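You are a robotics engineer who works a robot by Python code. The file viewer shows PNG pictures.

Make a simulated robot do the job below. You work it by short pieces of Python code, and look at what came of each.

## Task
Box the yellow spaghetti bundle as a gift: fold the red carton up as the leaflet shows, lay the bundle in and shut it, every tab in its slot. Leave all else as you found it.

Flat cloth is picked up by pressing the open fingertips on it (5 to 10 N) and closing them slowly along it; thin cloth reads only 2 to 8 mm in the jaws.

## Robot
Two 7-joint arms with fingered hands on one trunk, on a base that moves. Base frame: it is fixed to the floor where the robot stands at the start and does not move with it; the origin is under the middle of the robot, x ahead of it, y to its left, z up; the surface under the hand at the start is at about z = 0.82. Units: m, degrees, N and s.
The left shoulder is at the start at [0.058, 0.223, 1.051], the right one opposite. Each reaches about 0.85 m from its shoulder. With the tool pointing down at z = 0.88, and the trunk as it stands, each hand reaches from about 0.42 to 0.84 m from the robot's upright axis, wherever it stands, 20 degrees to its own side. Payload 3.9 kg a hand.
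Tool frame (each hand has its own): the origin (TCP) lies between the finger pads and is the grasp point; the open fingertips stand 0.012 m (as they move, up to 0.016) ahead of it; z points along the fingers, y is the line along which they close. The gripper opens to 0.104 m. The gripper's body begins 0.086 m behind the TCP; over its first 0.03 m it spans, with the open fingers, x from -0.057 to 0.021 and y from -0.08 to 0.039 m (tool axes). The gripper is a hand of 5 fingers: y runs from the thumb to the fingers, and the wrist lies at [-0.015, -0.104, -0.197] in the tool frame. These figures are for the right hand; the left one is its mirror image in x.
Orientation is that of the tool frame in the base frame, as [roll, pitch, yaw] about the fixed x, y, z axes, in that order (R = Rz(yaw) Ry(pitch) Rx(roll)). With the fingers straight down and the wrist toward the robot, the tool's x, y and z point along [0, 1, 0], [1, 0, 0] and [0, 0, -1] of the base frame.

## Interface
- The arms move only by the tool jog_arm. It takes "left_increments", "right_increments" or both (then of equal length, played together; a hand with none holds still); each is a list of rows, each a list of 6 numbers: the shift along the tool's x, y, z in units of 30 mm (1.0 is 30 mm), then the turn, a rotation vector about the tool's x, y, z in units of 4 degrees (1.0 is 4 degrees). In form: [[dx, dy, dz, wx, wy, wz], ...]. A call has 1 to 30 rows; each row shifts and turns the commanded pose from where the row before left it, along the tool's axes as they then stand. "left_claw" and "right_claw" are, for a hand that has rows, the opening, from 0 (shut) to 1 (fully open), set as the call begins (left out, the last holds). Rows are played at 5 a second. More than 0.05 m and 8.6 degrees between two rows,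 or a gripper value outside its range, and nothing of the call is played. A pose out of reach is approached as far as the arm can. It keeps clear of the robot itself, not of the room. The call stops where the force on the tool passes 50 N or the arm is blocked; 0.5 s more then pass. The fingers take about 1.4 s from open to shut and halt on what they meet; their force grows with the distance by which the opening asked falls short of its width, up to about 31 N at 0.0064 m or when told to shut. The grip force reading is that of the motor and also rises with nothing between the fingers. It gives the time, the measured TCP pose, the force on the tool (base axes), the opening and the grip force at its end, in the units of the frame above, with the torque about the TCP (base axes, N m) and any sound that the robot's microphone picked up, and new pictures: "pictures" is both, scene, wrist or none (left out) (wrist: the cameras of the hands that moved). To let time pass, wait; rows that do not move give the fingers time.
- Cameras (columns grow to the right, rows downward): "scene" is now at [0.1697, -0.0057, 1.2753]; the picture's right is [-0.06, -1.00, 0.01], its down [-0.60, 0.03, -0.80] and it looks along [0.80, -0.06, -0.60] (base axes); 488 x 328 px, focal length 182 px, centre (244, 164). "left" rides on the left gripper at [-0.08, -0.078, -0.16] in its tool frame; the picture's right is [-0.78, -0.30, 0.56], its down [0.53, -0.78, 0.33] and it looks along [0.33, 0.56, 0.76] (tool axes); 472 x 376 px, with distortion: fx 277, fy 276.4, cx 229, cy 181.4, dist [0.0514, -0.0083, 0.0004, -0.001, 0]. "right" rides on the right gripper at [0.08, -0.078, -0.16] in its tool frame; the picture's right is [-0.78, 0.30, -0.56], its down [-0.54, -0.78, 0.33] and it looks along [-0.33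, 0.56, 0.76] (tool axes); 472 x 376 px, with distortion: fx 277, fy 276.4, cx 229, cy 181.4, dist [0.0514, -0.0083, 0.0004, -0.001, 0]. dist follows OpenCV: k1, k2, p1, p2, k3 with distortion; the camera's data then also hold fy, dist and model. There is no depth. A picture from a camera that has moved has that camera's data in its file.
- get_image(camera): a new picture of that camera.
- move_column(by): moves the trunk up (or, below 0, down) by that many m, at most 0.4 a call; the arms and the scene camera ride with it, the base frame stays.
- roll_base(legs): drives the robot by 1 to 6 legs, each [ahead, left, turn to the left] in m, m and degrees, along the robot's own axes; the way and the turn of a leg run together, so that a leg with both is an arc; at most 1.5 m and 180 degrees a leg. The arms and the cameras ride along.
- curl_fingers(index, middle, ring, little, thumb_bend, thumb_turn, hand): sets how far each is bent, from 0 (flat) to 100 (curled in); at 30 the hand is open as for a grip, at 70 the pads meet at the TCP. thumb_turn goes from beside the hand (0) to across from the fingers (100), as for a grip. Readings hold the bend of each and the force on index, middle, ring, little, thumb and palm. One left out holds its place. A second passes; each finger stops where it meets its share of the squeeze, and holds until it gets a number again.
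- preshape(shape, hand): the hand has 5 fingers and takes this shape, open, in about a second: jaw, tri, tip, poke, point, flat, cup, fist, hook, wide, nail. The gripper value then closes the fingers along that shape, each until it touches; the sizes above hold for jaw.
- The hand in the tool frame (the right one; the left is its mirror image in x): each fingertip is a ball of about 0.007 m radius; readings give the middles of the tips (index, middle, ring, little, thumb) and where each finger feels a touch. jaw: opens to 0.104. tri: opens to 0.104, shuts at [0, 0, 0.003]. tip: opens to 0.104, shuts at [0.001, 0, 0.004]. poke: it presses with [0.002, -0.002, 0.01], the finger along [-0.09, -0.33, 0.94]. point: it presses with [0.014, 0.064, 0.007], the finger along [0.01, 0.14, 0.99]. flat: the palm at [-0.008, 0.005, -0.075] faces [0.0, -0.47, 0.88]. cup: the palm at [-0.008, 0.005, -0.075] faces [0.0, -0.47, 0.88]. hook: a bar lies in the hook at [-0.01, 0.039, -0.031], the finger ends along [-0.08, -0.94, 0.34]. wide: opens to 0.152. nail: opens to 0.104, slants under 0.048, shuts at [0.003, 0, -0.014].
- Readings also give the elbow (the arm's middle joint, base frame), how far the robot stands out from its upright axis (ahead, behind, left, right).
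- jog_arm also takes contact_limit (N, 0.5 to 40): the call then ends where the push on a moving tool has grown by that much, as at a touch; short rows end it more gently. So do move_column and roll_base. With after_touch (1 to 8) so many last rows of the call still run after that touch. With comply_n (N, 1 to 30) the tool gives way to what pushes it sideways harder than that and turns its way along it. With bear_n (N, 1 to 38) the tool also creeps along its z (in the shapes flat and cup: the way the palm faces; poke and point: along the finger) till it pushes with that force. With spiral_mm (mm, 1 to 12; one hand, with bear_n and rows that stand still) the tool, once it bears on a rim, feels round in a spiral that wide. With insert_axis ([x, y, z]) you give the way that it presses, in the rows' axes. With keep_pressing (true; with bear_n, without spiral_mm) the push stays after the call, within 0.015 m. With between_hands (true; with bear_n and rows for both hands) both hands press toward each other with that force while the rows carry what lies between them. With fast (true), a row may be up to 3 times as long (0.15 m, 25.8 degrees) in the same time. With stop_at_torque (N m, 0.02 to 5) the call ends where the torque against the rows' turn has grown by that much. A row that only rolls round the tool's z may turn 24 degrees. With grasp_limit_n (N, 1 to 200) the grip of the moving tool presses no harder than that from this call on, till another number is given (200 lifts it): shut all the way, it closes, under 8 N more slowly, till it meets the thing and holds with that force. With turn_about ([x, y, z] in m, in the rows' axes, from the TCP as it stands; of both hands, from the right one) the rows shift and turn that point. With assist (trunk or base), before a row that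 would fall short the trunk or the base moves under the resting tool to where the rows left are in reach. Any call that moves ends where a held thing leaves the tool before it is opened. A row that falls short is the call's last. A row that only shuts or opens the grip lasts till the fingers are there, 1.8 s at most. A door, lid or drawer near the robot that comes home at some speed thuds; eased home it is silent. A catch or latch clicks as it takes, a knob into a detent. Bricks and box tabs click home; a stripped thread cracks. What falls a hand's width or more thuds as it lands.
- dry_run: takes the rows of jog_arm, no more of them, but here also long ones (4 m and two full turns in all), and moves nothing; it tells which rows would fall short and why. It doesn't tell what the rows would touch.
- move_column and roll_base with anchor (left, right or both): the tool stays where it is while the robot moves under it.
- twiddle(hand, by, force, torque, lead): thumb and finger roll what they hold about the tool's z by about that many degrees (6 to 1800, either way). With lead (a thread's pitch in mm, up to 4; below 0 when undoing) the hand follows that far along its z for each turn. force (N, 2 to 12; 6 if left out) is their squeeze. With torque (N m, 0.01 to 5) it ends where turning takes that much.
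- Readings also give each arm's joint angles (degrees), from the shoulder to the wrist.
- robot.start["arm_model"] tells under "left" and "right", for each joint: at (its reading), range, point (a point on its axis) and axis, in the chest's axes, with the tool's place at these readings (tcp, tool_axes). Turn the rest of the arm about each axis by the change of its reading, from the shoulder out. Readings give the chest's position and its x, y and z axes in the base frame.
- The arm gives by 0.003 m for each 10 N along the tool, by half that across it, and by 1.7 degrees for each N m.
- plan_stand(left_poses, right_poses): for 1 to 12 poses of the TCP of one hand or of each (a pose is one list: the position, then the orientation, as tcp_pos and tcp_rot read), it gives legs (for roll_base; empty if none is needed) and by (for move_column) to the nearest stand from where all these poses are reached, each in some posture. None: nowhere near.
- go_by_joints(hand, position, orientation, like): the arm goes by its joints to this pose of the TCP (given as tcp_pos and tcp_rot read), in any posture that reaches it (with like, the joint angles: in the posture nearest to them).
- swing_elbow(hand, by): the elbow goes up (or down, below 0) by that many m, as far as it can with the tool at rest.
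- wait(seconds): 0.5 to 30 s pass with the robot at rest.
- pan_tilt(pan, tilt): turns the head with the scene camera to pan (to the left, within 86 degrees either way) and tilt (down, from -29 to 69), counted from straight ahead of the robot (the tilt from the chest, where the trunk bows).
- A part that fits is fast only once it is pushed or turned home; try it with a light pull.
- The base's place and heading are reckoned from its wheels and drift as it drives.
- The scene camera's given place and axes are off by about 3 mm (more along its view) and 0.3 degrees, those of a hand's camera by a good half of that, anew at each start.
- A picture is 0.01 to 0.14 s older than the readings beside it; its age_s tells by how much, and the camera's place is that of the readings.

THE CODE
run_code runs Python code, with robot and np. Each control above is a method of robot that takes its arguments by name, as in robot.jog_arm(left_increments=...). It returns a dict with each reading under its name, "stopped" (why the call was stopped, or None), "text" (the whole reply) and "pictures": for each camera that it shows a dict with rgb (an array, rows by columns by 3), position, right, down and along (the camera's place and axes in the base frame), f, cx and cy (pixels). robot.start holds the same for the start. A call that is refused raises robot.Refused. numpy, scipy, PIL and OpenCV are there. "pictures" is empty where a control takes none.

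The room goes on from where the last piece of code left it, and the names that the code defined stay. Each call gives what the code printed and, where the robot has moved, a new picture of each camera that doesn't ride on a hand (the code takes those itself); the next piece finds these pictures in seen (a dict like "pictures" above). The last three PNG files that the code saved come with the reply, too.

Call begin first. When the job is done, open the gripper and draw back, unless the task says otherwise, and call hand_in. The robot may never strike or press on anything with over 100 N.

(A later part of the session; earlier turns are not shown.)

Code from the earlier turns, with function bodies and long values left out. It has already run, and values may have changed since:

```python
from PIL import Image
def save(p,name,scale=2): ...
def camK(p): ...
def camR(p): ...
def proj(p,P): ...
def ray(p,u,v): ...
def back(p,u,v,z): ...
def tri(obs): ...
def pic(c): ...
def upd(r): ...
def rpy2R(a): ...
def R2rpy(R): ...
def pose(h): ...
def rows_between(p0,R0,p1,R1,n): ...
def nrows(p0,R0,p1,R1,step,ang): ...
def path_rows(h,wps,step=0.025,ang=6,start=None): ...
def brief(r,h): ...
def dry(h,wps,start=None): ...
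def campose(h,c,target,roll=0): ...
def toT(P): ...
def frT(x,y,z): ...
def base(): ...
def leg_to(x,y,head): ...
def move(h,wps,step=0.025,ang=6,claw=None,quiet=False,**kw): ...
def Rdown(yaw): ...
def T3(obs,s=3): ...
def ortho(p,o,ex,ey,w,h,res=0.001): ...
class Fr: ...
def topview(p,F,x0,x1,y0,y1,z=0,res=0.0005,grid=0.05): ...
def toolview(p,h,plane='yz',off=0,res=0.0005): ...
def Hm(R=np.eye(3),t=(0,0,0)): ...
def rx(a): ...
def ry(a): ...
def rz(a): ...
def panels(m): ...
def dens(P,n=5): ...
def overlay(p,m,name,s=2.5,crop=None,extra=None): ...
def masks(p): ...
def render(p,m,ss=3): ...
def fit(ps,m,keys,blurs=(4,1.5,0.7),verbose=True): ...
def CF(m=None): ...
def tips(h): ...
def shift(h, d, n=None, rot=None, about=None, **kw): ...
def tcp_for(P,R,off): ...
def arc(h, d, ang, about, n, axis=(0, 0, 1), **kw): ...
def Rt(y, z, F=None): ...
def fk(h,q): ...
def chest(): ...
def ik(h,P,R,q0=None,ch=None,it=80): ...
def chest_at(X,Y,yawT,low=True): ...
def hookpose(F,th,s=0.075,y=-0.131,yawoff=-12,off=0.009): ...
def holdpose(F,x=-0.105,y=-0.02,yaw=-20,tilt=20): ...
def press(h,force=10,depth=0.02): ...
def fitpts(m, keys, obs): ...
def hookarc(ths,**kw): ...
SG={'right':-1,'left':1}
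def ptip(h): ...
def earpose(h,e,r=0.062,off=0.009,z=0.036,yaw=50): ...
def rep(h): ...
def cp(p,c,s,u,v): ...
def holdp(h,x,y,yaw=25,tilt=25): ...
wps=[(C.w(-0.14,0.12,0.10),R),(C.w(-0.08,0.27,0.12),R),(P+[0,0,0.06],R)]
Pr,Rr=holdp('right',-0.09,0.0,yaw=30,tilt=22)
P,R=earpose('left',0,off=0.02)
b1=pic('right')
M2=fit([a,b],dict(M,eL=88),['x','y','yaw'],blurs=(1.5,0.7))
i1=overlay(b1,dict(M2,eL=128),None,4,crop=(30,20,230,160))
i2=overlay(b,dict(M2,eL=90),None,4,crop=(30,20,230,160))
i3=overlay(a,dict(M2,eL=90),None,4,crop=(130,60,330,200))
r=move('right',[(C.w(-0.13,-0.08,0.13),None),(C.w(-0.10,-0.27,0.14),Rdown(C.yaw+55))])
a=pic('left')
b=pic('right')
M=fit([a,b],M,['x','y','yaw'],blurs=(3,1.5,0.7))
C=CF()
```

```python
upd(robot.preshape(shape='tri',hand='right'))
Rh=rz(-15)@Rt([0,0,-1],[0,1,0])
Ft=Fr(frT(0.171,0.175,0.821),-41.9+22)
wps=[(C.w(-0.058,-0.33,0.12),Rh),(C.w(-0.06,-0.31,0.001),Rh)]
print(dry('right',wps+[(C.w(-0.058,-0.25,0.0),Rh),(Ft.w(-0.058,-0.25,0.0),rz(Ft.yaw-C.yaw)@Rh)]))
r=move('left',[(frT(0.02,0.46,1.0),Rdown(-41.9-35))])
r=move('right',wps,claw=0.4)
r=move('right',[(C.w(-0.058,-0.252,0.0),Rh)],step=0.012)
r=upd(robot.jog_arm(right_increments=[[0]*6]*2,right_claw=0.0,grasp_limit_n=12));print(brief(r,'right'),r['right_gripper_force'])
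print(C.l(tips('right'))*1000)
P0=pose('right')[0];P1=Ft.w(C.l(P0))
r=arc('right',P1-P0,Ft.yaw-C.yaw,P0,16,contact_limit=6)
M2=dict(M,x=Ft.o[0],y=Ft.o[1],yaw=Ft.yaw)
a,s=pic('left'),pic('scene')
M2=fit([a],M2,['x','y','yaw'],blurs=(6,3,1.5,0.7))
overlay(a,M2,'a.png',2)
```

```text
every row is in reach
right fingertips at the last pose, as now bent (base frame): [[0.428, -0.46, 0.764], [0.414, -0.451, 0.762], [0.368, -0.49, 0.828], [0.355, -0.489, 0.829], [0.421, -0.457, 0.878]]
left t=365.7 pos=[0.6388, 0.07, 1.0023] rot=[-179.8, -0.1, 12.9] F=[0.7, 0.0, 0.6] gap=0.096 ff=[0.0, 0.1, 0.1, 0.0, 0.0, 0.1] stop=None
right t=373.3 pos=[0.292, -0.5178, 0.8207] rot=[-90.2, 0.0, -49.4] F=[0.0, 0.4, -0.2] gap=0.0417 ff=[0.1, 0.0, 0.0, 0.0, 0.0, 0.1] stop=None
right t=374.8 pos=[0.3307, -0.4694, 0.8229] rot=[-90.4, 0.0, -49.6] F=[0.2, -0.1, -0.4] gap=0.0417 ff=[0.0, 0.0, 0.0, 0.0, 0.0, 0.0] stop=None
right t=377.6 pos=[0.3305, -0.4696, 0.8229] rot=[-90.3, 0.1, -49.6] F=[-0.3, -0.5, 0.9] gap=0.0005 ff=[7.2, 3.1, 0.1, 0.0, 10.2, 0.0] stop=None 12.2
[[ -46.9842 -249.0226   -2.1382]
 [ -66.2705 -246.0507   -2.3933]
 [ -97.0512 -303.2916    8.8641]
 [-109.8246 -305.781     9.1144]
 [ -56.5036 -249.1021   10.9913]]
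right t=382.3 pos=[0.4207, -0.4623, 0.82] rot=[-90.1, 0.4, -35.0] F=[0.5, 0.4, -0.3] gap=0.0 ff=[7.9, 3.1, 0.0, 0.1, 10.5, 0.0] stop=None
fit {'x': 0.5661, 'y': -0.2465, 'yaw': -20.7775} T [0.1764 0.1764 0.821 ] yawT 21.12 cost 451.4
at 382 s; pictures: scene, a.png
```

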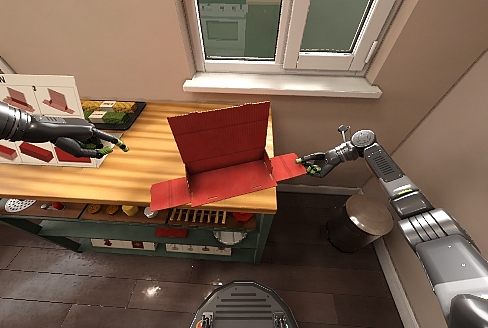

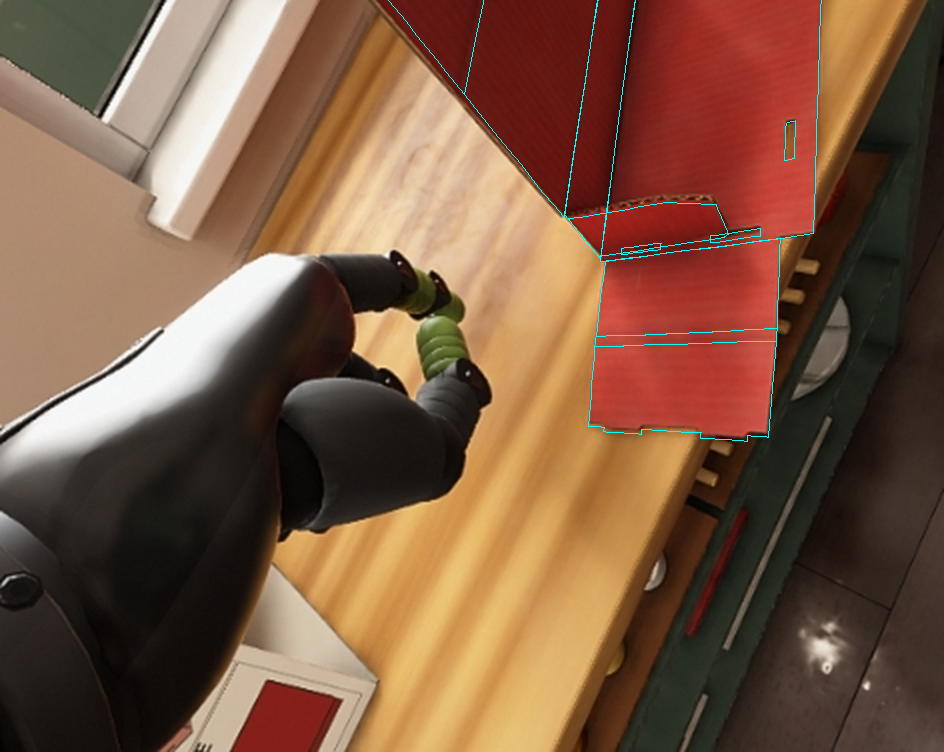

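```python
M=M2;C=CF()
r=upd(robot.jog_arm(right_increments=[[0]*6]*3,right_claw=0.3))
r=shift('right',-0.06*C.R[:,1])
def wall(h,x,a,z): return C.w(x,SG[h]*(0.1435-a),z)
def Rroll(h,beta):
    b=np.radians(beta);i=-SG[h]
    return Rt([0,i*np.cos(b),np.sin(b)],[0,i*np.sin(b),-np.cos(b)])
def rollpose(h,beta,a,z,th=(0,-0.03,0.004),x=-0.072):
    R=Rroll(h,beta);return tcp_for(wall(h,x,a,z),R,th),R
def Rhook(h,psi): # finger along carton direction psi (deg from +x toward the inside)
    p=np.radians(psi);return Rt([0,0,-1],[np.cos(p),-SG[h]*np.sin(p),0])
def hk(h,psi,x,a,z):
    R=Rhook(h,psi);return tcp_for(wall(h,x,a,z),R,ptip(h)),R
poses=[('hkR0','right',hk('right',70,-0.06,-0.105,-0.013)),('hkR1','right',hk('right',70,-0.06,0.02,0.10)),
('hkL0','left',hk('left',50,-0.097,-0.105,-0.013)),('hkL1','left',hk('left',50,-0.09,0.02,0.10)),
('rR55','right',rollpose('right',55,-0.05,0.042)),('rR0','right',rollpose('right',0,-0.009,0.042)),
('rL55','left',rollpose('left',55,-0.05,0.042)),('rL0','left',rollpose('left',0,-0.009,0.042)),
('hoL','left',holdp('left',-0.065,0.0,35,22)),('hoR','right',holdp('right',-0.065,0.0,35,22))]
def chest_at(X,Y,yawT,z=1.129):
    Q=rz(-41.9+yawT);t=frT(X,Y,0);f=(z-1.056)/(1.209-1.056)
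    return t+Q@[0.02-0.042*f,0,z],Q@ry(9.67-8.6*f)
for X,Y,yw in ((-0.40,0.0,18),(-0.42,0.05,15)):
    ch=chest_at(X,Y,yw);print('stand',X,Y,yw)
    for n,h,(P,R) in poses:
        q,e,el,mg=ik(h,P,R,ch=ch,q0=[60,30,-60,100,40,-70,50]);print('  ',n,q.round(0),round(e,4),toT(el).round(2),round(mg),'wrist',toT(P+R@[0.015*SG[h],-0.104,-0.197]).round(2))
```

```text
right t=385.8 pos=[0.3988, -0.5168, 0.8222] rot=[-90.0, 0.4, -34.9] F=[0.2, -0.7, 0.7] gap=0.0318 ff=[0.0, 0.0, 0.0, 0.1, 0.0, 0.0] stop=None
stand -0.4 0.0 18
   hkR0 [ 37.  48. -22.  80. 101. -77. 111.] 0.0 [-0.09 -0.39  0.94] 38 wrist [ 0.18 -0.27  0.98]
   hkR1 [ 50.  45. -30.  99.  94. -74. 141.] 0.0 [-0.05 -0.36  0.97] 31 wrist [ 0.14 -0.16  1.09]
   hkL0 [  8.  25.  10. 118.  62. -80. 144.] 0.0 [-0.45  0.37  0.83] 26 wrist [-0.19  0.44  0.98]
   hkL1 [  29.    3.    0.  128.   40. -104.  160.] 0.0 [-0.3   0.29  0.83] 11 wrist [-0.14  0.33  1.09]
   rR55 [  53.   25.  -14.   44.  119. -102.  -90.] 0.0 [-0.03 -0.26  0.94] 13 wrist [ 0.27 -0.22  0.92]
   rR0 [ 73.  35. -63.  75. 101. -78. -59.] 0.0 [ 0.01 -0.28  1.03] 37 wrist [ 0.2  -0.06  1.06]
   rL55 [ 40.  25.  -7.  65. 117. -91. -81.] 0.0 [-0.3   0.41  0.89] 24 wrist [-0.02  0.53  0.92]
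   rL0 [ 73.  36. -65.  83.  97. -72. -47.] 0.0 [-0.24  0.47  1.03] 43 wrist [0.04 0.37 1.06]
   hoL [ 53.  27. -65. 105.  17. -53.  43.] 0.0 [-0.26  0.42  0.93] 39 wrist [-0.05  0.21  0.98]
   hoR [ 52.  33. -62. 106.  29. -46.  32.] 0.0 [-0.04 -0.29  0.94] 38 wrist [0.03 0.   0.98]
stand -0.42 0.05 15
   hkR0 [ 45.  47. -26.  68. 104. -82. 103.] 0.0 [-0.11 -0.34  0.96] 33 wrist [ 0.18 -0.27  0.98]
   hkR1 [ 54.  47. -34.  92. 101. -75. 133.] 0.0 [-0.09 -0.33  0.99] 39 wrist [ 0.14 -0.16  1.09]
   hkL0 [  8.  12.  12. 123.  51. -87. 144.] 0.0 [-0.43  0.35  0.81] 21 wrist [-0.19  0.44  0.98]
   hkL1 [  28.   -6.   -2.  129.   29. -106.  159.] 0.0 [-0.29  0.28  0.83] 9 wrist [-0.14  0.33  1.09]
   rR55 [  71.   21.  -13.    8.  106. -114. -106.] 0.0067 [-0.02 -0.19  1.02] 1 wrist [ 0.27 -0.22  0.92]
   rR0 [ 75.  34. -63.  69. 102. -82. -67.] 0.0 [-0.02 -0.25  1.03] 33 wrist [ 0.2  -0.06  1.06]
   rL55 [ 36.  22.  -6.  72. 114. -85. -78.] 0.0 [-0.31  0.44  0.87] 30 wrist [-0.02  0.53  0.92]
   rL0 [ 74.  34. -67.  84.  95. -69. -41.] 0.0 [-0.23  0.5   1.03] 46 wrist [0.04 0.37 1.06]
   hoL [ 54.  22. -67. 102.  13. -57.  48.] 0.0 [-0.24  0.44  0.93] 42 wrist [-0.05  0.21  0.98]
   hoR [ 53.  37. -61. 104.  38. -41.  24.] 0.0 [-0.08 -0.28  0.95] 40 wrist [0.03 0.   0.98]
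at 386 s; pictures: scene
```

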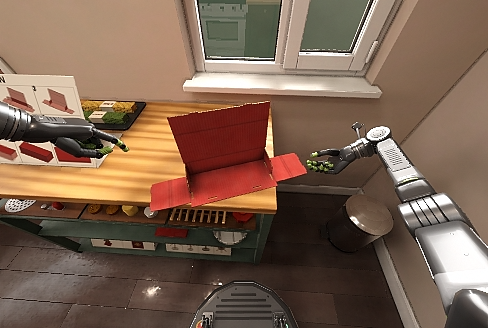

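```python
r=shift('right',C.R@[-0.03,-0.03,0.14])
upd(robot.preshape(shape='point',hand='right'));upd(robot.preshape(shape='poke',hand='left'))
t=frT(-0.385,-0.02,0)
l,turn=leg_to(t[0],t[1],-41.9+19)
r=upd(robot.roll_base(legs=[[l[0],l[1],0],[0,0,turn]],contact_limit=10));print(r['stopped'],base(),toT([*base()[:2],0]))
P,R=holdp('left',-0.062,0.0,yaw=35,tilt=23)
r=move('left',[(C.w(-0.16,0.10,0.16),R),(P+C.R@[-0.03,0,0.08],R)]);print(toT(r['left_elbow']))
a,s=pic('left'),pic('scene')
M=fit([a],M,['x','y','yaw'],blurs=(6,3,1.5,0.7));C=CF()
overlay(a,M,'a.png',2)
```

```text
right t=389.3 pos=[0.3608, -0.535, 0.9621] rot=[-90.1, 0.4, -35.1] F=[0.1, -0.5, -0.2] gap=0.0318 ff=[0.0, 0.0, 0.0, 0.0, 0.0, 0.0] stop=None
None [  0.0163  -0.0197 -23.5   ] [-0.3843 -0.022   0.    ]
left t=401.7 pos=[0.4803, -0.2127, 0.9126] rot=[156.9, 0.1, 34.2] F=[0.7, 0.7, 0.2] gap=0.0003 ff=[0.1, 0.1, 0.0, 0.0, 0.0, 0.0] stop=None
[-0.2607  0.4027  0.9217]
fit {'x': 0.5629, 'y': -0.2527, 'yaw': -21.1243} T [0.1781 0.1696 0.821 ] yawT 20.78 cost 301.5
at 402 s; pictures: scene, a.png
```

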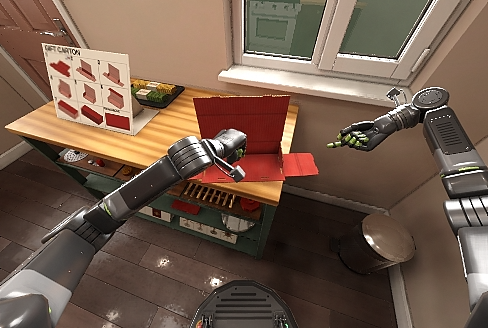

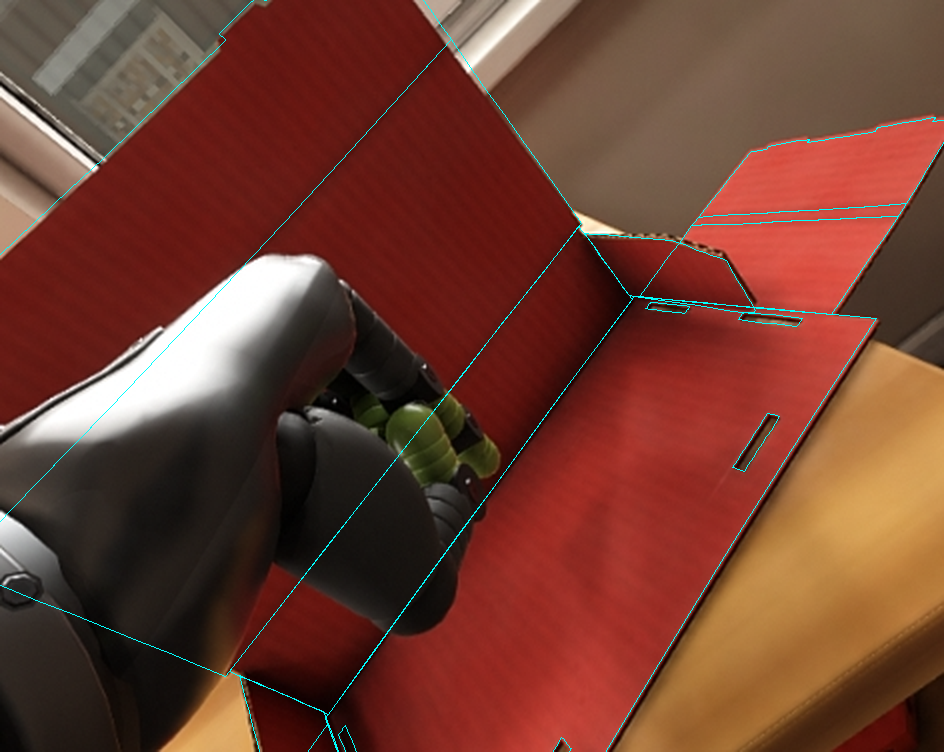

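```python
def sidept(s,p,q,d,off=0.009):
    u=lambda t:np.array([-np.cos(np.radians(t)),np.sin(np.radians(t))])
    n=lambda t:np.array([-np.sin(np.radians(t)),-np.cos(np.radians(t))])
    return 0.0585*u(s)+0.0075*u(s+p)+d*u(s+p+q)+off*n(s+p+q)
P,R=holdp('left',-0.063,0.0,yaw=35,tilt=23)
r=move('left',[(P+[0,0,0.014],R)])
r=press('left',12)
P,R=hk('right',72,-0.06,-0.107,-0.014)
wps=[(P+C.R@[-0.015,-0.05,0.08],R),(P+C.R@[-0.013,-0.04,0.0],R)]
path=[hk('right',72,-0.06,*sidept(s,min(s,35)*0.42,min(s,35)*0.34,0.041)) for s in np.arange(0,91,3)]
print(dry('right',wps+path[::6]))
r=move('right',wps);r=move('right',[(P,R)],step=0.006,contact_limit=3)
a=pic('left');M=fit([a],M,['x','y','yaw'],blurs=(1.5,0.7));C=CF()
path=[hk('right',72,-0.06,*sidept(s,min(s,35)*0.42,min(s,35)*0.34,0.041)) for s in np.arange(0,91,3)]
r=move('right',path[:8],step=0.012,quiet=True);rep('right')
r=move('right',path[8:16],step=0.012,quiet=True);rep('right')
a=pic('left');b=pic('right')
overlay(a,dict(M,sR=45,pR=15,qR=12),'a.png',2)
```

```text
left t=402.7 pos=[0.5052, -0.2287, 0.844] rot=[157.3, -0.2, 33.8] F=[1.0, -0.1, 0.2] gap=0.0003 ff=[0.0, 0.0, 0.1, 0.0, 0.0, 0.0] stop=None
left t=405.2 pos=[0.5045, -0.2277, 0.8316] rot=[157.0, -0.2, 33.7] F=[0.2, -0.9, 1.3] gap=0.0003 ff=[1.6, 0.1, 0.1, 0.0, 0.1, 0.0] stop=stopped in row 10 (left hand): the force on the tool changed by as much as was asked; the commanded pose now lies on the row's line, as far along as the tool got
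left t=406.4 pos=[0.5042, -0.2273, 0.8312] rot=[156.9, -0.2, 33.6] F=[-0.1, -0.6, 4.8] gap=0.0003 ff=[5.2, 0.0, 0.0, 0.1, 0.0, 0.0] stop=None
left t=407.2 pos=[0.5039, -0.2289, 0.8318] rot=[156.6, -0.3, 33.8] F=[-0.5, 0.1, 9.8] gap=0.0003 ff=[9.1, 0.1, 0.1, 0.0, 0.1, 0.1] stop=None
left t=407.9 pos=[0.5039, -0.229, 0.832] rot=[156.6, -0.2, 33.8] F=[-0.1, 2.0, 10.3] gap=0.0003 ff=[10.4, 0.1, 0.0, 0.1, 0.1, 0.0] stop=None
left t=408.7 pos=[0.5037, -0.2288, 0.8317] rot=[156.4, -0.3, 33.8] F=[0.2, 3.0, 11.0] gap=0.0003 ff=[10.8, 0.0, 0.0, 0.0, 0.1, 0.0] stop=None
every row is in reach
right fingertips at the last pose, as now bent (base frame): [[0.461, -0.351, 0.93], [0.406, -0.381, 0.999], [0.391, -0.376, 1.001], [0.379, -0.371, 1.002], [0.447, -0.375, 0.962]]
right t=411.2 pos=[0.3806, -0.4877, 0.8714] rot=[-90.0, 0.0, -38.9] F=[0.3, 0.4, 0.4] gap=0.0 ff=[0.0, 0.1, 0.1, 0.0, 0.0, 0.0] stop=None
right t=413.8 pos=[0.4072, -0.4556, 0.8701] rot=[-90.0, -0.1, -38.9] F=[0.4, 0.2, 0.1] gap=0.0 ff=[0.1, 0.1, 0.0, 0.0, 0.0, 0.0] stop=None
fit {'x': 0.5647, 'y': -0.2533, 'yaw': -20.9503} T [0.1799 0.1704 0.821 ] yawT 20.95 cost 536.8
F [-0.3  0.1 -0.6] [0.9, 0.1, 0.0, 0.0, 0.0, 0.0] tip [ -61.1 -242.4   44.5] | other [-63.6  -1.    7.1] [-2.6  0.8 10.7]
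F [-0.5 -0.8 -0.1] [0.8, 0.0, 0.0, 0.0, 0.1, 0.0] tip [ -58.4 -210.9   85.2] | other [-63.6  -1.    7.1] [-1.6  2.3  9. ]
at 419 s; pictures: scene, a.png
```

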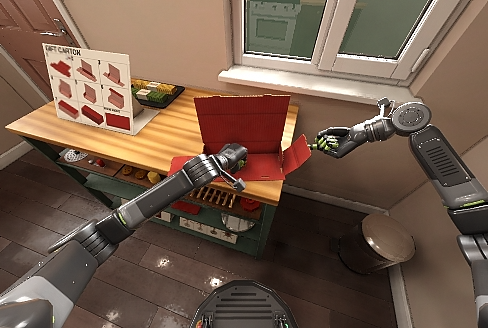

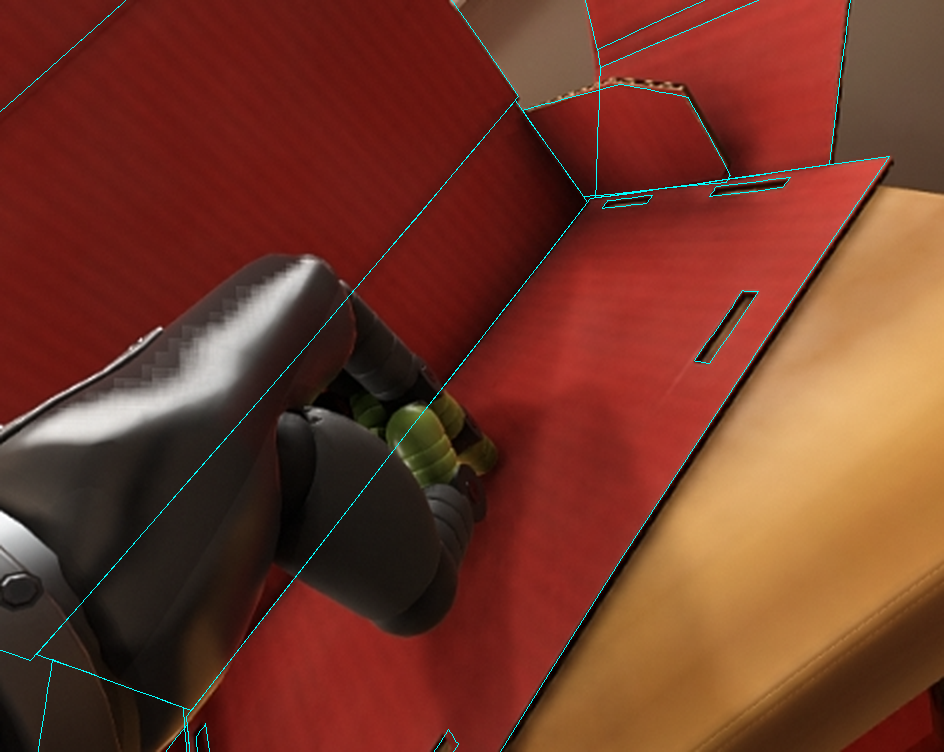

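```python
r=move('right',path[16:24],step=0.012,quiet=True);rep('right')
r=move('right',path[24:],step=0.012,quiet=True);rep('right')
a=pic('left');b=pic('right');s=pic('scene')
Mv=dict(M,sR=90,pR=15,qR=12)
overlay(a,Mv,'a.png',2);overlay(b,Mv,'b.png',2)
```

```text
F [-0.9 -0.2 -0.1] [0.7, 0.0, 0.0, 0.0, 0.1, 0.1] tip [ -60.2 -169.   105.5] | other [-63.8  -0.9   6.9] [-3.5  1.6 10.1]
F [ 0.9 -1.3 -0.2] [1.4, 0.1, 0.1, 0.1, 0.0, 0.0] tip [ -61.5 -132.7  108.1] | other [-63.7  -0.9   6.9] [-2.3  1.   9.2]
at 425 s; pictures: scene, a.png, b.png
```

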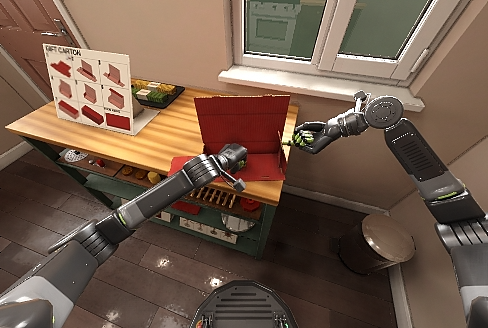

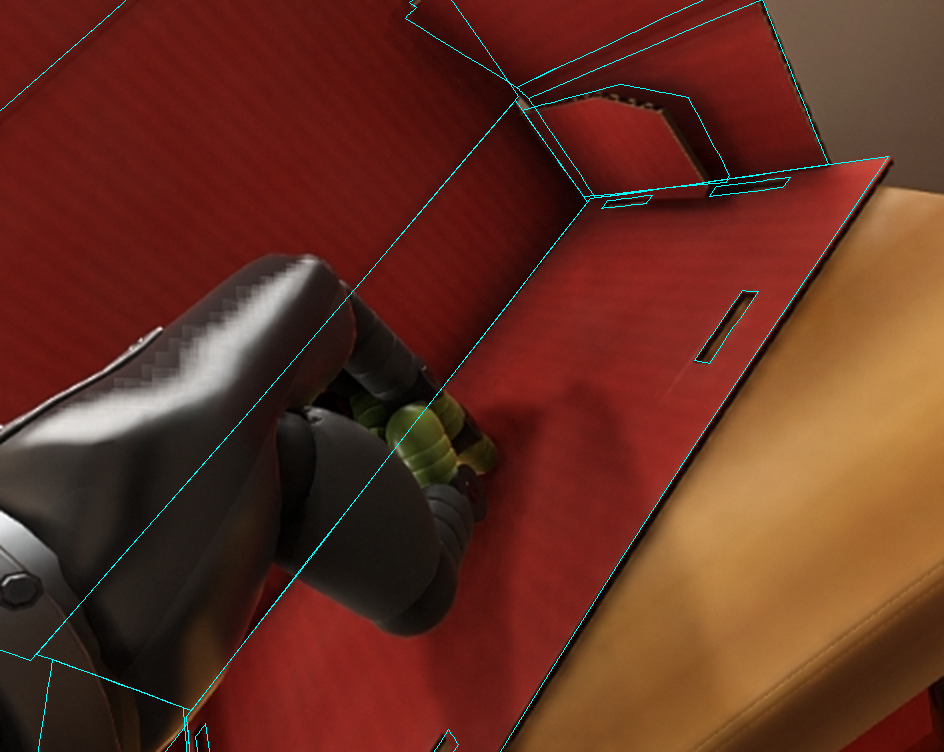

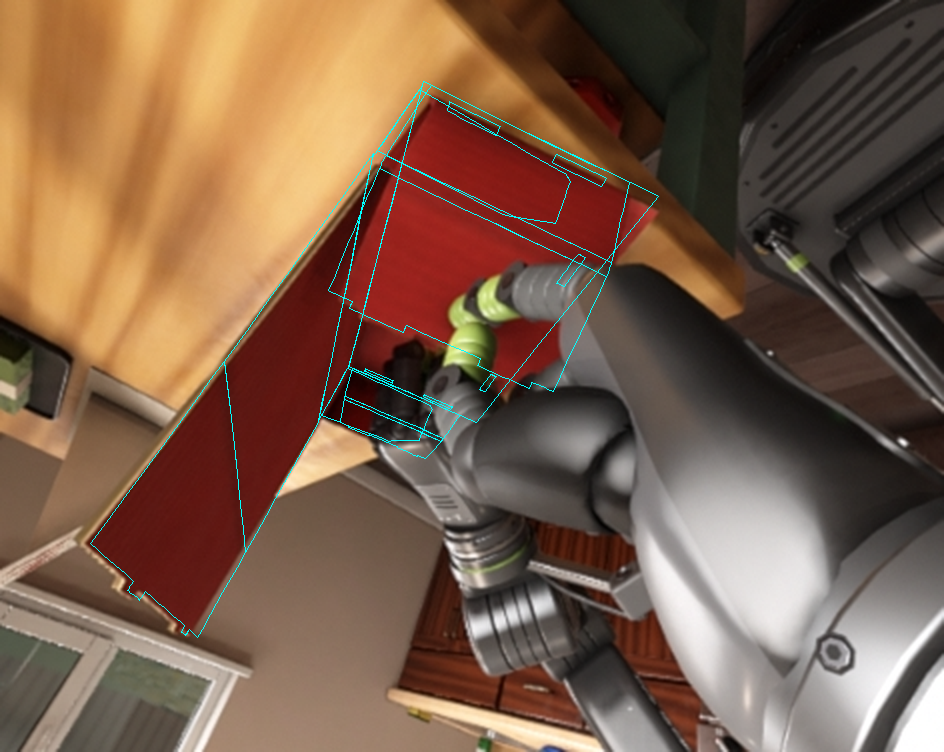

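```python
r=move('right',[hk('right',72,-0.06,*sidept(s,0,0,0.041)) for s in np.arange(96,44,-6)],step=0.012,quiet=True);rep('right')
r=shift('right',C.R@[-0.02,-0.05,0.03])
a=pic('left');b=pic('right')
M2=fit([a,b],dict(M,sR=55),['sR','pR','b'],blurs=(3,1.5,0.7))
overlay(a,M2,'a.png',1.5);overlay(b,M2,'b.png',1.5)
```

```text
F [ 0.1  0.1 -0.2] [0.1, 0.0, 0.0, 0.0, 0.0, 0.1] tip [ -58.9 -221.6   73. ] | other [-63.6  -1.    6.9] [-1.7  1.5  9.8]
right t=429.7 pos=[0.3848, -0.4697, 0.9874] rot=[-90.0, 0.1, -38.8] F=[-0.4, 0.1, -0.4] gap=0.0963 ff=[0.0, 0.0, 0.0, 0.0, 0.0, 0.0] stop=None
fit {'sR': 59.6951, 'pR': -6.3999, 'b': 88.6382} T [0.1799 0.1704 0.821 ] yawT 20.95 cost 1417.6
at 430 s; pictures: scene, a.png, b.png
```

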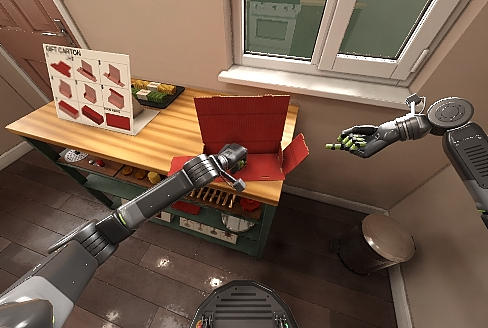

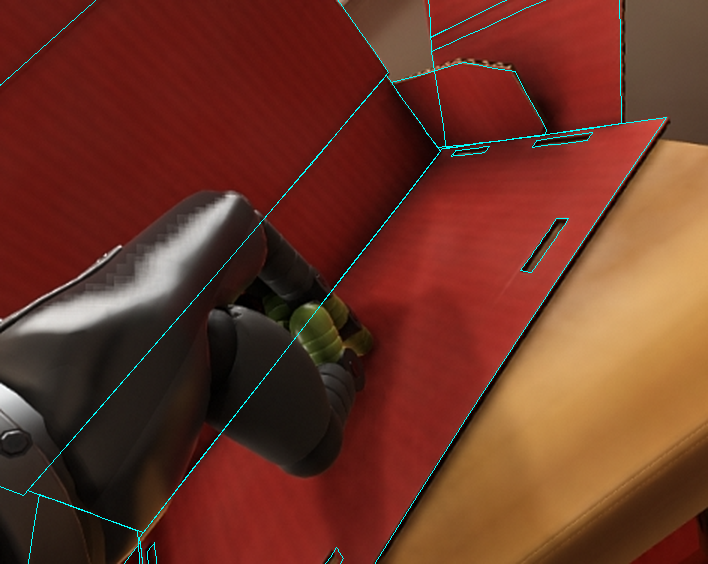

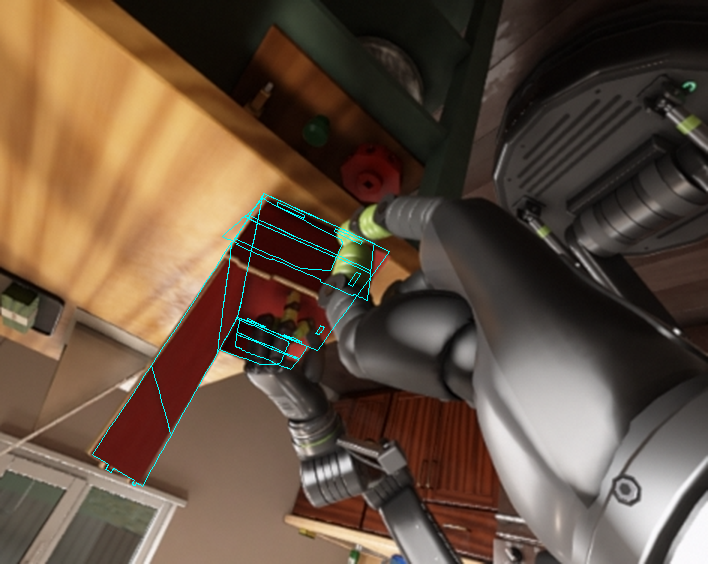

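```python
M=dict(M,sR=60,pR=4,qR=3)
r=shift('left',[0,0,0.03])
r=move('left',[(C.w(-0.17,0.10,0.12),None)])
upd(robot.preshape(shape='point',hand='left'))
P,R=hk('left',55,-0.098,-0.1095,-0.014)
wl=[(P+C.R@[-0.03,0.02,0.08],R),(P+C.R@[-0.026,0.022,0.0],R)]
pathL=[hk('left',55,-0.097,*sidept(s,min(s,35)*0.42,min(s,35)*0.34,0.042)) for s in np.arange(0,88,3)]
print(dry('left',wl+pathL[::6]))
r=move('left',wl[:1]);print(toT(r['left_elbow']),r['left_joint angles'])
upd(robot.preshape(shape='poke',hand='right'))
Pr,Rr=holdp('right',-0.085,0.02,yaw=35,tilt=23)
wps=[(C.w(-0.17,-0.24,0.19),None),(C.w(-0.17,-0.10,0.16),Rr),(Pr+C.R@[-0.02,0,0.07],Rr)]
print(dry('right',wps+[(Pr,Rr)]))
r=move('right',wps);print(toT(r['right_elbow']),r['right_joint angles'])
a=pic('left');b=pic('right')
M2=fit([a,b],M,['x','y','yaw'],blurs=(3,1.5,0.7))
overlay(a,M2,'a.png',1.5);overlay(b,M2,'b.png',1.5)
```

```text
left t=430.9 pos=[0.5046, -0.2288, 0.8547] rot=[157.1, -0.3, 33.7] F=[0.1, 0.7, -0.2] gap=0.0003 ff=[0.0, 0.0, 0.0, 0.0, 0.0, 0.0] stop=None
left t=433.1 pos=[0.4417, -0.0969, 0.9404] rot=[157.1, -0.3, 33.7] F=[0.3, 0.0, 0.6] gap=0.0003 ff=[0.1, 0.1, 0.0, 0.1, 0.0, 0.0] stop=None
every row is in reach
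left fingertips at the last pose, as now bent (base frame): [[0.532, -0.064, 0.923], [0.496, -0.018, 0.997], [0.481, -0.021, 1.001], [0.468, -0.02, 1.001], [0.53, -0.038, 0.957]]
left t=441.5 pos=[0.5274, 0.0448, 0.9504] rot=[-89.7, -0.3, -165.7] F=[0.1, 0.2, -0.5] gap=0.0003 ff=[0.0, 0.1, 0.1, 0.1, 0.1, 0.0] stop=None
[-0.497   0.4609  0.931 ] [3.5, 54.1, 11.7, 121.8, 88.6, -68.8, 150.1]
every row is in reach
right fingertips at the last pose, as now bent (base frame): [[0.492, -0.202, 0.83], [0.469, -0.219, 0.871], [0.468, -0.236, 0.877], [0.467, -0.249, 0.88], [0.471, -0.197, 0.868]]
right t=452.7 pos=[0.4695, -0.1985, 0.9017] rot=[156.8, -0.4, 104.2] F=[-0.5, -0.7, 0.5] gap=0.0001 ff=[0.1, 0.0, 0.0, 0.0, 0.0, 0.0] stop=None
[-0.0331 -0.2839  0.9228] [50.0, 27.8, -54.1, 118.8, 26.5, -63.8, 33.8]
fit {'x': 0.5651, 'y': -0.2538, 'yaw': -21.3827} T [0.1806 0.1703 0.821 ] yawT 20.52 cost 1264.2
at 453 s; pictures: scene, a.png, b.png
```

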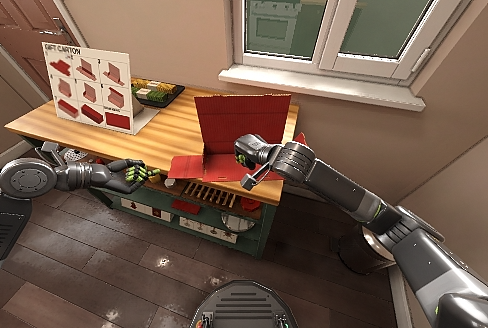

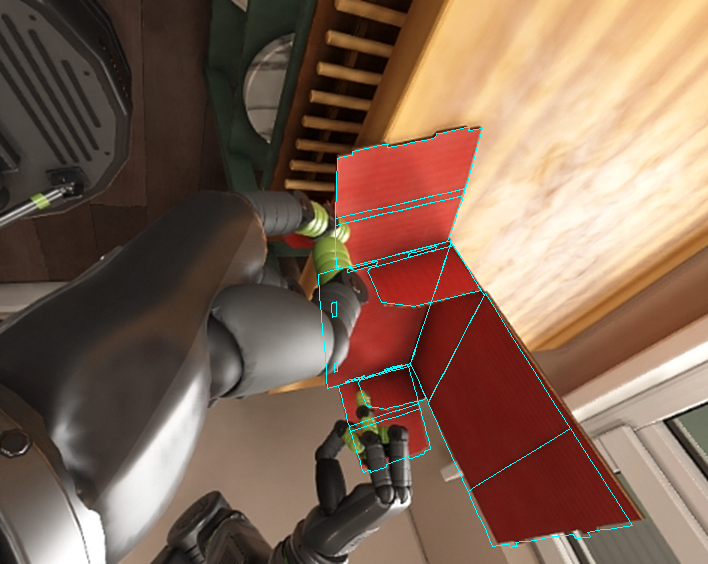

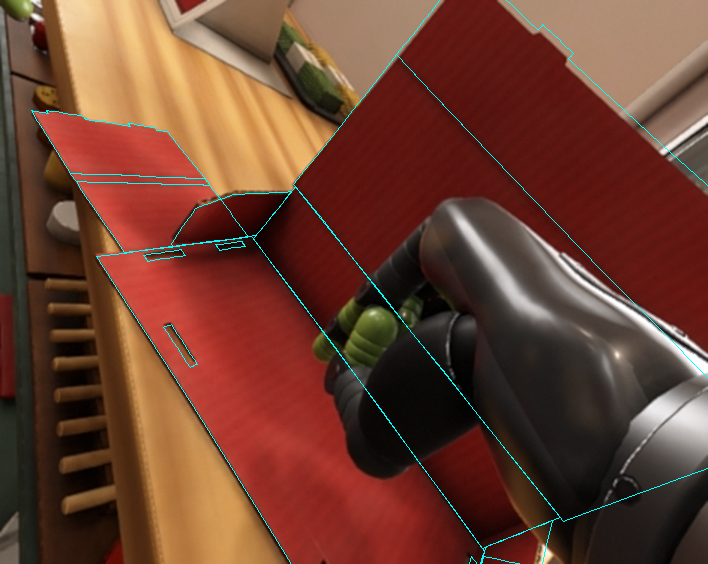

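```python
M=M2;C=CF()
Pr,Rr=holdp('right',-0.085,0.02,yaw=35,tilt=23)
r=move('right',[(Pr+[0,0,0.014],Rr)]);r=press('right',11)
b=pic('right');a=pic('left');M=fit([a,b],M,['x','y','yaw'],blurs=(1.5,0.7));C=CF()
P,R=hk('left',55,-0.0985,-0.1105,-0.0135)
r=move('left',[(P+C.R@[-0.026,0.022,0.02],R)]);r=move('left',[(P+C.R@[-0.026,0.022,0.0],R),(P,R)],step=0.005,contact_limit=2.5)
print(C.l(tips('left'))[0]*1000)
pathL=[hk('left',55,-0.098,*sidept(s,min(s,35)*0.42,min(s,35)*0.34,0.043)) for s in np.arange(0,88,3)]
r=move('left',pathL[:5],step=0.008,quiet=True);rep('left')
b=pic('right');overlay(b,dict(M,sL=12,pL=5,qL=4),'b.png',2)
```

```text
right t=453.8 pos=[0.4928, -0.2052, 0.8457] rot=[157.4, 0.1, 103.6] F=[0.8, 0.3, -0.8] gap=0.0001 ff=[0.0, 0.1, 0.0, 0.0, 0.0, 0.0] stop=None
right t=456.4 pos=[0.4928, -0.2064, 0.8316] rot=[157.3, 0.1, 103.6] F=[-0.7, -0.4, 1.6] gap=0.0001 ff=[1.4, 0.0, 0.0, 0.0, 0.1, 0.0] stop=stopped in row 10 (right hand): the force on the tool changed by as much as was asked; the commanded pose now lies on the row's line, as far along as the tool got
right t=457.4 pos=[0.4929, -0.2062, 0.8313] rot=[156.8, 0.2, 103.6] F=[-0.2, -2.1, 5.9] gap=0.0001 ff=[5.3, 0.0, 0.1, 0.0, 0.0, 0.0] stop=None
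right t=458.3 pos=[0.4933, -0.2047, 0.8312] rot=[156.8, 0.2, 103.6] F=[1.1, -1.3, 6.5] gap=0.0001 ff=[6.5, 0.1, 0.0, 0.1, 0.1, 0.0] stop=None
right t=459.2 pos=[0.4923, -0.2066, 0.8307] rot=[156.4, 0.2, 103.7] F=[-1.0, -2.0, 9.1] gap=0.0001 ff=[9.7, 0.1, 0.0, 0.0, 0.0, 0.1] stop=None
right t=460.1 pos=[0.4925, -0.2063, 0.8307] rot=[156.3, 0.1, 103.8] F=[-1.4, -1.1, 12.0] gap=0.0001 ff=[11.1, 0.0, 0.1, 0.0, 0.0, 0.1] stop=None
fit {'x': 0.5661, 'y': -0.2524, 'yaw': -21.2568} T [0.1803 0.172  0.821 ] yawT 20.64 cost 806.9
left t=461.2 pos=[0.5358, 0.0464, 0.8905] rot=[-89.8, 0.0, -166.3] F=[0.9, -0.7, 0.6] gap=0.0003 ff=[0.0, 0.0, 0.0, 0.0, 0.1, 0.0] stop=None
left t=464.8 pos=[0.555, 0.0173, 0.8698] rot=[-89.9, 0.0, -166.3] F=[0.1, -0.5, 0.7] gap=0.0003 ff=[0.0, 0.1, 0.1, 0.0, 0.0, 0.0] stop=None
[-96.7986 255.265  -14.2001]
F [0.2 0.1 0. ] [0.7, 0.0, 0.0, 0.0, 0.1, 0.0] tip [-99.  250.9  21.6] | other [-86.1  20.4   7.5] [-0.3 -1.  10.7]
at 467 s; pictures: scene, b.png
```

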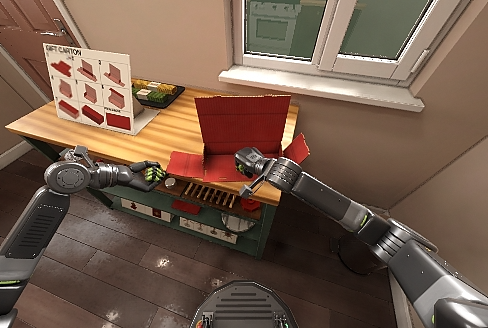

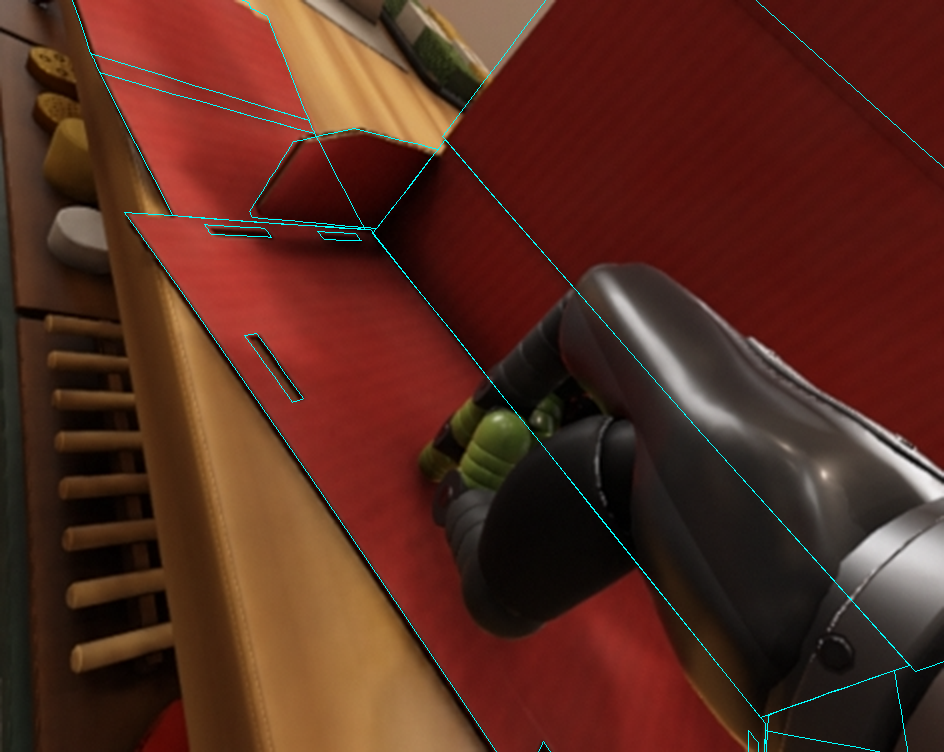

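```python
pathL=[hk('left',55,-0.098+0.006*min(1,s/60),*sidept(s,min(s,35)*0.42,min(s,35)*0.34,0.042)) for s in np.arange(15,91,3)]
r=move('left',pathL[:10],step=0.012,quiet=True);rep('left')
r=move('left',pathL[10:19],step=0.012,quiet=True);rep('left')
r=move('left',pathL[19:],step=0.012,quiet=True);rep('left')
b=pic('right');a=pic('left')
M2=fit([b],dict(M,sL=90,pL=15,qL=12),['x','y','yaw','sL'],blurs=(1.5,0.7))
overlay(b,M2,'b.png',2)
r=move('left',[hk('left',55,-0.092,*sidept(s,0,0,0.042)) for s in np.arange(96,44,-6)],step=0.012,quiet=True);rep('left')
r=shift('left',C.R@[-0.03,0.04,0.02])
b=pic('right');a=pic('left')
M2=fit([a,b],dict(M2,sL=60,pL=3,qL=3),['x','y','yaw','sL','pL'],blurs=(3,1.5,0.7))
overlay(a,M2,'a.png',1.5)
```

```text
F [-0.1 -0.  -1. ] [0.8, 0.0, 0.0, 0.0, 0.0, 0.0] tip [-93.6 214.3  81.3] | other [-85.   20.9   5.5] [-1.8 -2.1 10.6]
F [-0.4  0.9 -0.4] [0.8, 0.0, 0.1, 0.0, 0.0, 0.1] tip [-92.6 170.  105.6] | other [-84.9  20.8   5.5] [-2.6 -0.9 10.2]
F [1.4 1.1 0.7] [1.5, 0.0, 0.0, 0.0, 0.1, 0.0] tip [-92.1 130.6 110.3] | other [-84.9  20.8   5.5] [-3.1 -2.2 10.9]
fit {'x': 0.5655, 'y': -0.2535, 'yaw': -22.3618, 'sL': 92.0727} T [0.1807 0.1708 0.821 ] yawT 19.54 cost 369.6
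F [ 0.1 -0.4  0.8] [0.1, 0.0, 0.0, 0.1, 0.1, 0.1] tip [-91.9 221.2  74.2] | other [-85.   20.9   5.5] [-2.8 -2.3 11.5]
left t=480.2 pos=[0.5331, 0.0336, 0.9791] rot=[-89.9, 0.2, -166.2] F=[0.1, -0.6, -0.8] gap=0.0 ff=[0.0, 0.0, 0.1, 0.1, 0.0, 0.0] stop=None
fit {'x': 0.5676, 'y': -0.2529, 'yaw': -21.729, 'sL': 58.3234, 'pL': 3.1601} T [0.1818 0.1726 0.821 ] yawT 20.17 cost 532.9
at 480 s; pictures: scene, b.png, a.png
```

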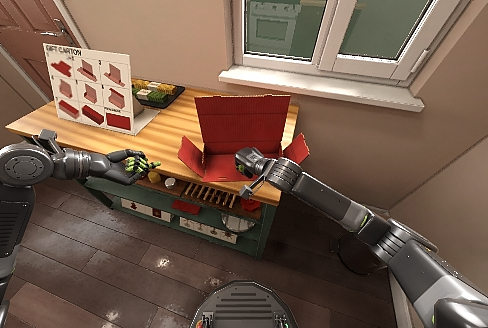

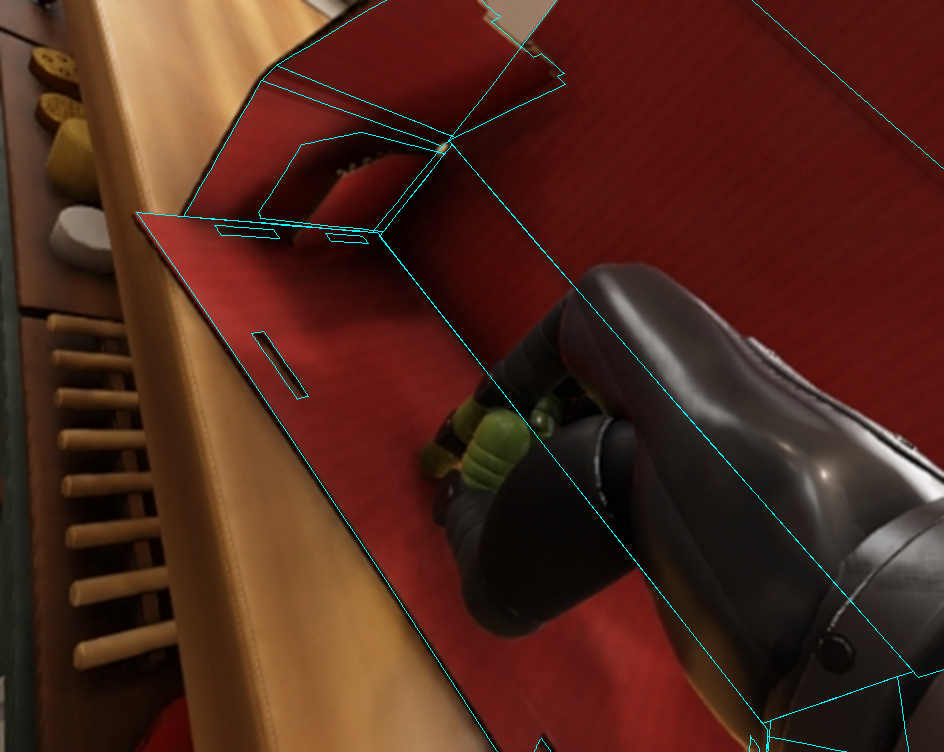

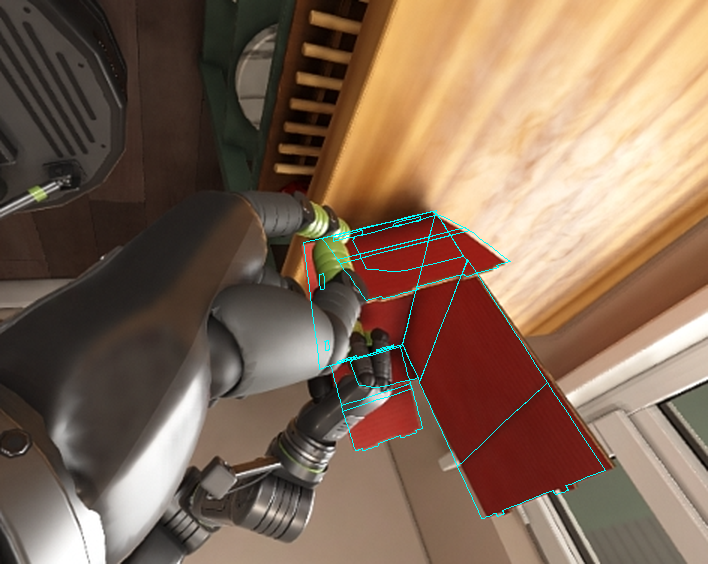

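```python
M=M2;C=CF()
r=shift('left',C.R@[-0.01,0.05,0.04])
upd(robot.preshape(shape='jaw',hand='left'))
upd(robot.jog_arm(left_increments=[[0]*6]*2,left_claw=0.42,grasp_limit_n=20))
for i in range(2): r=upd(robot.curl_fingers(index=43,middle=43,ring=43,little=43,thumb_bend=70,thumb_turn=100,hand='left'))
ft=np.array(r['left_fingertips']);print(ft*1000,r['left_bend'])
r=shift('right',[0,0,0.018])
Pr,Rr=holdp('right',-0.066,0.0,yaw=35,tilt=23)
r=move('right',[(Pr+[0,0,0.012],Rr)]);r=press('right',14)
TH={'left':ft[4]}
P,R=rollpose('left',52,-0.125,0.06,TH['left'],x=-0.074)
print(dry('left',[(P+[0,0,0.06],R),(P,R),rollpose('left',55,-0.0095,0.045,TH['left']),rollpose('left',0,-0.0095,0.04,TH['left'])]))
```

```text
left t=482.3 pos=[0.5424, 0.0817, 1.0189] rot=[-89.9, 0.2, -166.2] F=[-0.7, 0.9, 1.0] gap=0.0 ff=[0.0, 0.0, 0.1, 0.1, 0.0, 0.0] stop=None
[[ -6.6  41.9   3.7]
 [ 11.5  41.9   4. ]
 [ 28.2  41.6  -0.4]
 [ 41.8  45.  -13.3]
 [ -0.3  -8.2   3.2]] [44.0, 43.0, 43.0, 43.0, 72.0, 100.0]
right t=488.6 pos=[0.4923, -0.2043, 0.8404] rot=[157.1, 0.2, 103.6] F=[-0.2, -0.6, 0.2] gap=0.0001 ff=[0.1, 0.0, 0.0, 0.1, 0.1, 0.0] stop=None
right t=489.3 pos=[0.5057, -0.2311, 0.8444] rot=[157.2, 0.1, 103.6] F=[-0.3, 0.4, -0.3] gap=0.0001 ff=[0.0, 0.0, 0.1, 0.1, 0.1, 0.0] stop=None
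right t=491.7 pos=[0.5058, -0.2308, 0.8316] rot=[157.0, 0.1, 103.8] F=[-1.0, 0.3, 2.0] gap=0.0001 ff=[1.3, 0.1, 0.1, 0.0, 0.0, 0.0] stop=stopped in row 9 (right hand): the force on the tool changed by as much as was asked; the commanded pose now lies on the row's line, as far along as the tool got
right t=492.7 pos=[0.5059, -0.2304, 0.8311] rot=[156.7, 0.1, 103.7] F=[-2.6, -1.4, 5.5] gap=0.0001 ff=[5.2, 0.0, 0.1, 0.0, 0.0, 0.0] stop=None
right t=493.5 pos=[0.5065, -0.2296, 0.8311] rot=[156.5, 0.2, 103.7] F=[1.1, -0.2, 7.2] gap=0.0001 ff=[7.4, 0.1, 0.0, 0.0, 0.1, 0.0] stop=None
right t=494.2 pos=[0.5063, -0.2295, 0.831] rot=[156.2, 0.3, 103.7] F=[-0.1, -1.5, 11.7] gap=0.0001 ff=[11.5, 0.0, 0.1, 0.0, 0.0, 0.0] stop=None
right t=495.2 pos=[0.5062, -0.2295, 0.8312] rot=[156.2, 0.1, 103.7] F=[0.0, -0.9, 12.6] gap=0.0001 ff=[12.7, 0.1, 0.0, 0.0, 0.0, 0.0] stop=None
left hand would fall short: row 4, 5, 6, 7, 8, 9, 10, 11, 12, 13 (row 4: joint 5, 7 at its end (1 is at the shoulder); short by 0.016 m and 27.0 degrees; another posture of the arm reaches the last pose; with assist the robot looks for a place from which the rows are in reach)
left fingertips at the last pose, as now bent (base frame): [[0.534, -0.128, 0.86], [0.55, -0.135, 0.86], [0.566, -0.141, 0.864], [0.578, -0.149, 0.877], [0.558, -0.084, 0.861]]
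at 495 s; pictures: scene
```

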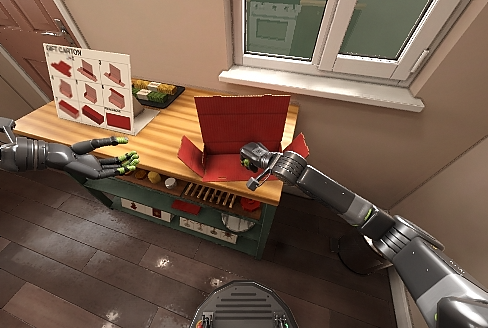

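```python
r=upd(robot.curl_fingers(index=38,middle=38,ring=38,little=38,hand='left'))
ft=np.array(r['left_fingertips']);print(ft*1000);TH['left']=ft[4]
P,R=rollpose('left',52,-0.125,0.06,TH['left'],x=-0.074)
wps=[(C.w(-0.12,0.33,0.20),Rdown(C.yaw-45)),(C.w(-0.08,0.30,0.16),Rroll('left',10)),(P+[0,0,0.04],R)]
print(dry('left',wps+[(P,R),rollpose('left',55,-0.0095,0.045,TH['left']),rollpose('left',0,-0.0095,0.04,TH['left'])]))
r=move('left',wps[:1]);print(toT(r['left_elbow']),r['left_joint angles'])
r=move('left',wps[1:]);print(toT(r['left_elbow']),r['left_joint angles'])
a=pic('left');b=pic('right')
M2=fit([a,b],M,['x','y','yaw','sL'],blurs=(3,1.5,0.7))
overlay(a,M2,'a.png',1.5);overlay(b,M2,'b.png',1.5)
```

```text
[[ -5.7  47.7   5. ]
 [ 10.9  48.9   4. ]
 [ 27.5  49.3  -0.5]
 [ 42.2  48.7 -14.7]
 [ -0.3  -8.2   3.2]]
every row is in reach
left fingertips at the last pose, as now bent (base frame): [[0.532, -0.134, 0.86], [0.547, -0.141, 0.86], [0.563, -0.148, 0.864], [0.576, -0.153, 0.879], [0.558, -0.084, 0.861]]
left t=502.4 pos=[0.5797, 0.0984, 1.021] rot=[-179.9, 0.1, 23.2] F=[0.4, 0.0, -0.4] gap=0.0418 ff=[0.0, 0.0, 0.0, 0.0, 0.0, 0.1] stop=None
[-0.3549  0.5032  1.0158] [55.1, 54.8, -13.8, 101.8, 82.8, -97.7, -13.6]
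left t=506.0 pos=[0.5977, 0.0206, 0.9278] rot=[127.9, -0.4, -21.6] F=[-0.9, -0.7, 1.7] gap=0.0418 ff=[0.0, 0.0, 0.0, 0.0, 0.0, 0.1] stop=None
[-0.2908  0.4416  0.9426] [48.5, 34.6, -9.5, 53.7, 122.4, -101.3, -82.2]
fit {'x': 0.5691, 'y': -0.2524, 'yaw': -21.9205, 'sL': 58.1778} T [0.1826 0.174  0.821 ] yawT 19.98 cost 923.7
at 506 s; pictures: scene, a.png, b.png
```

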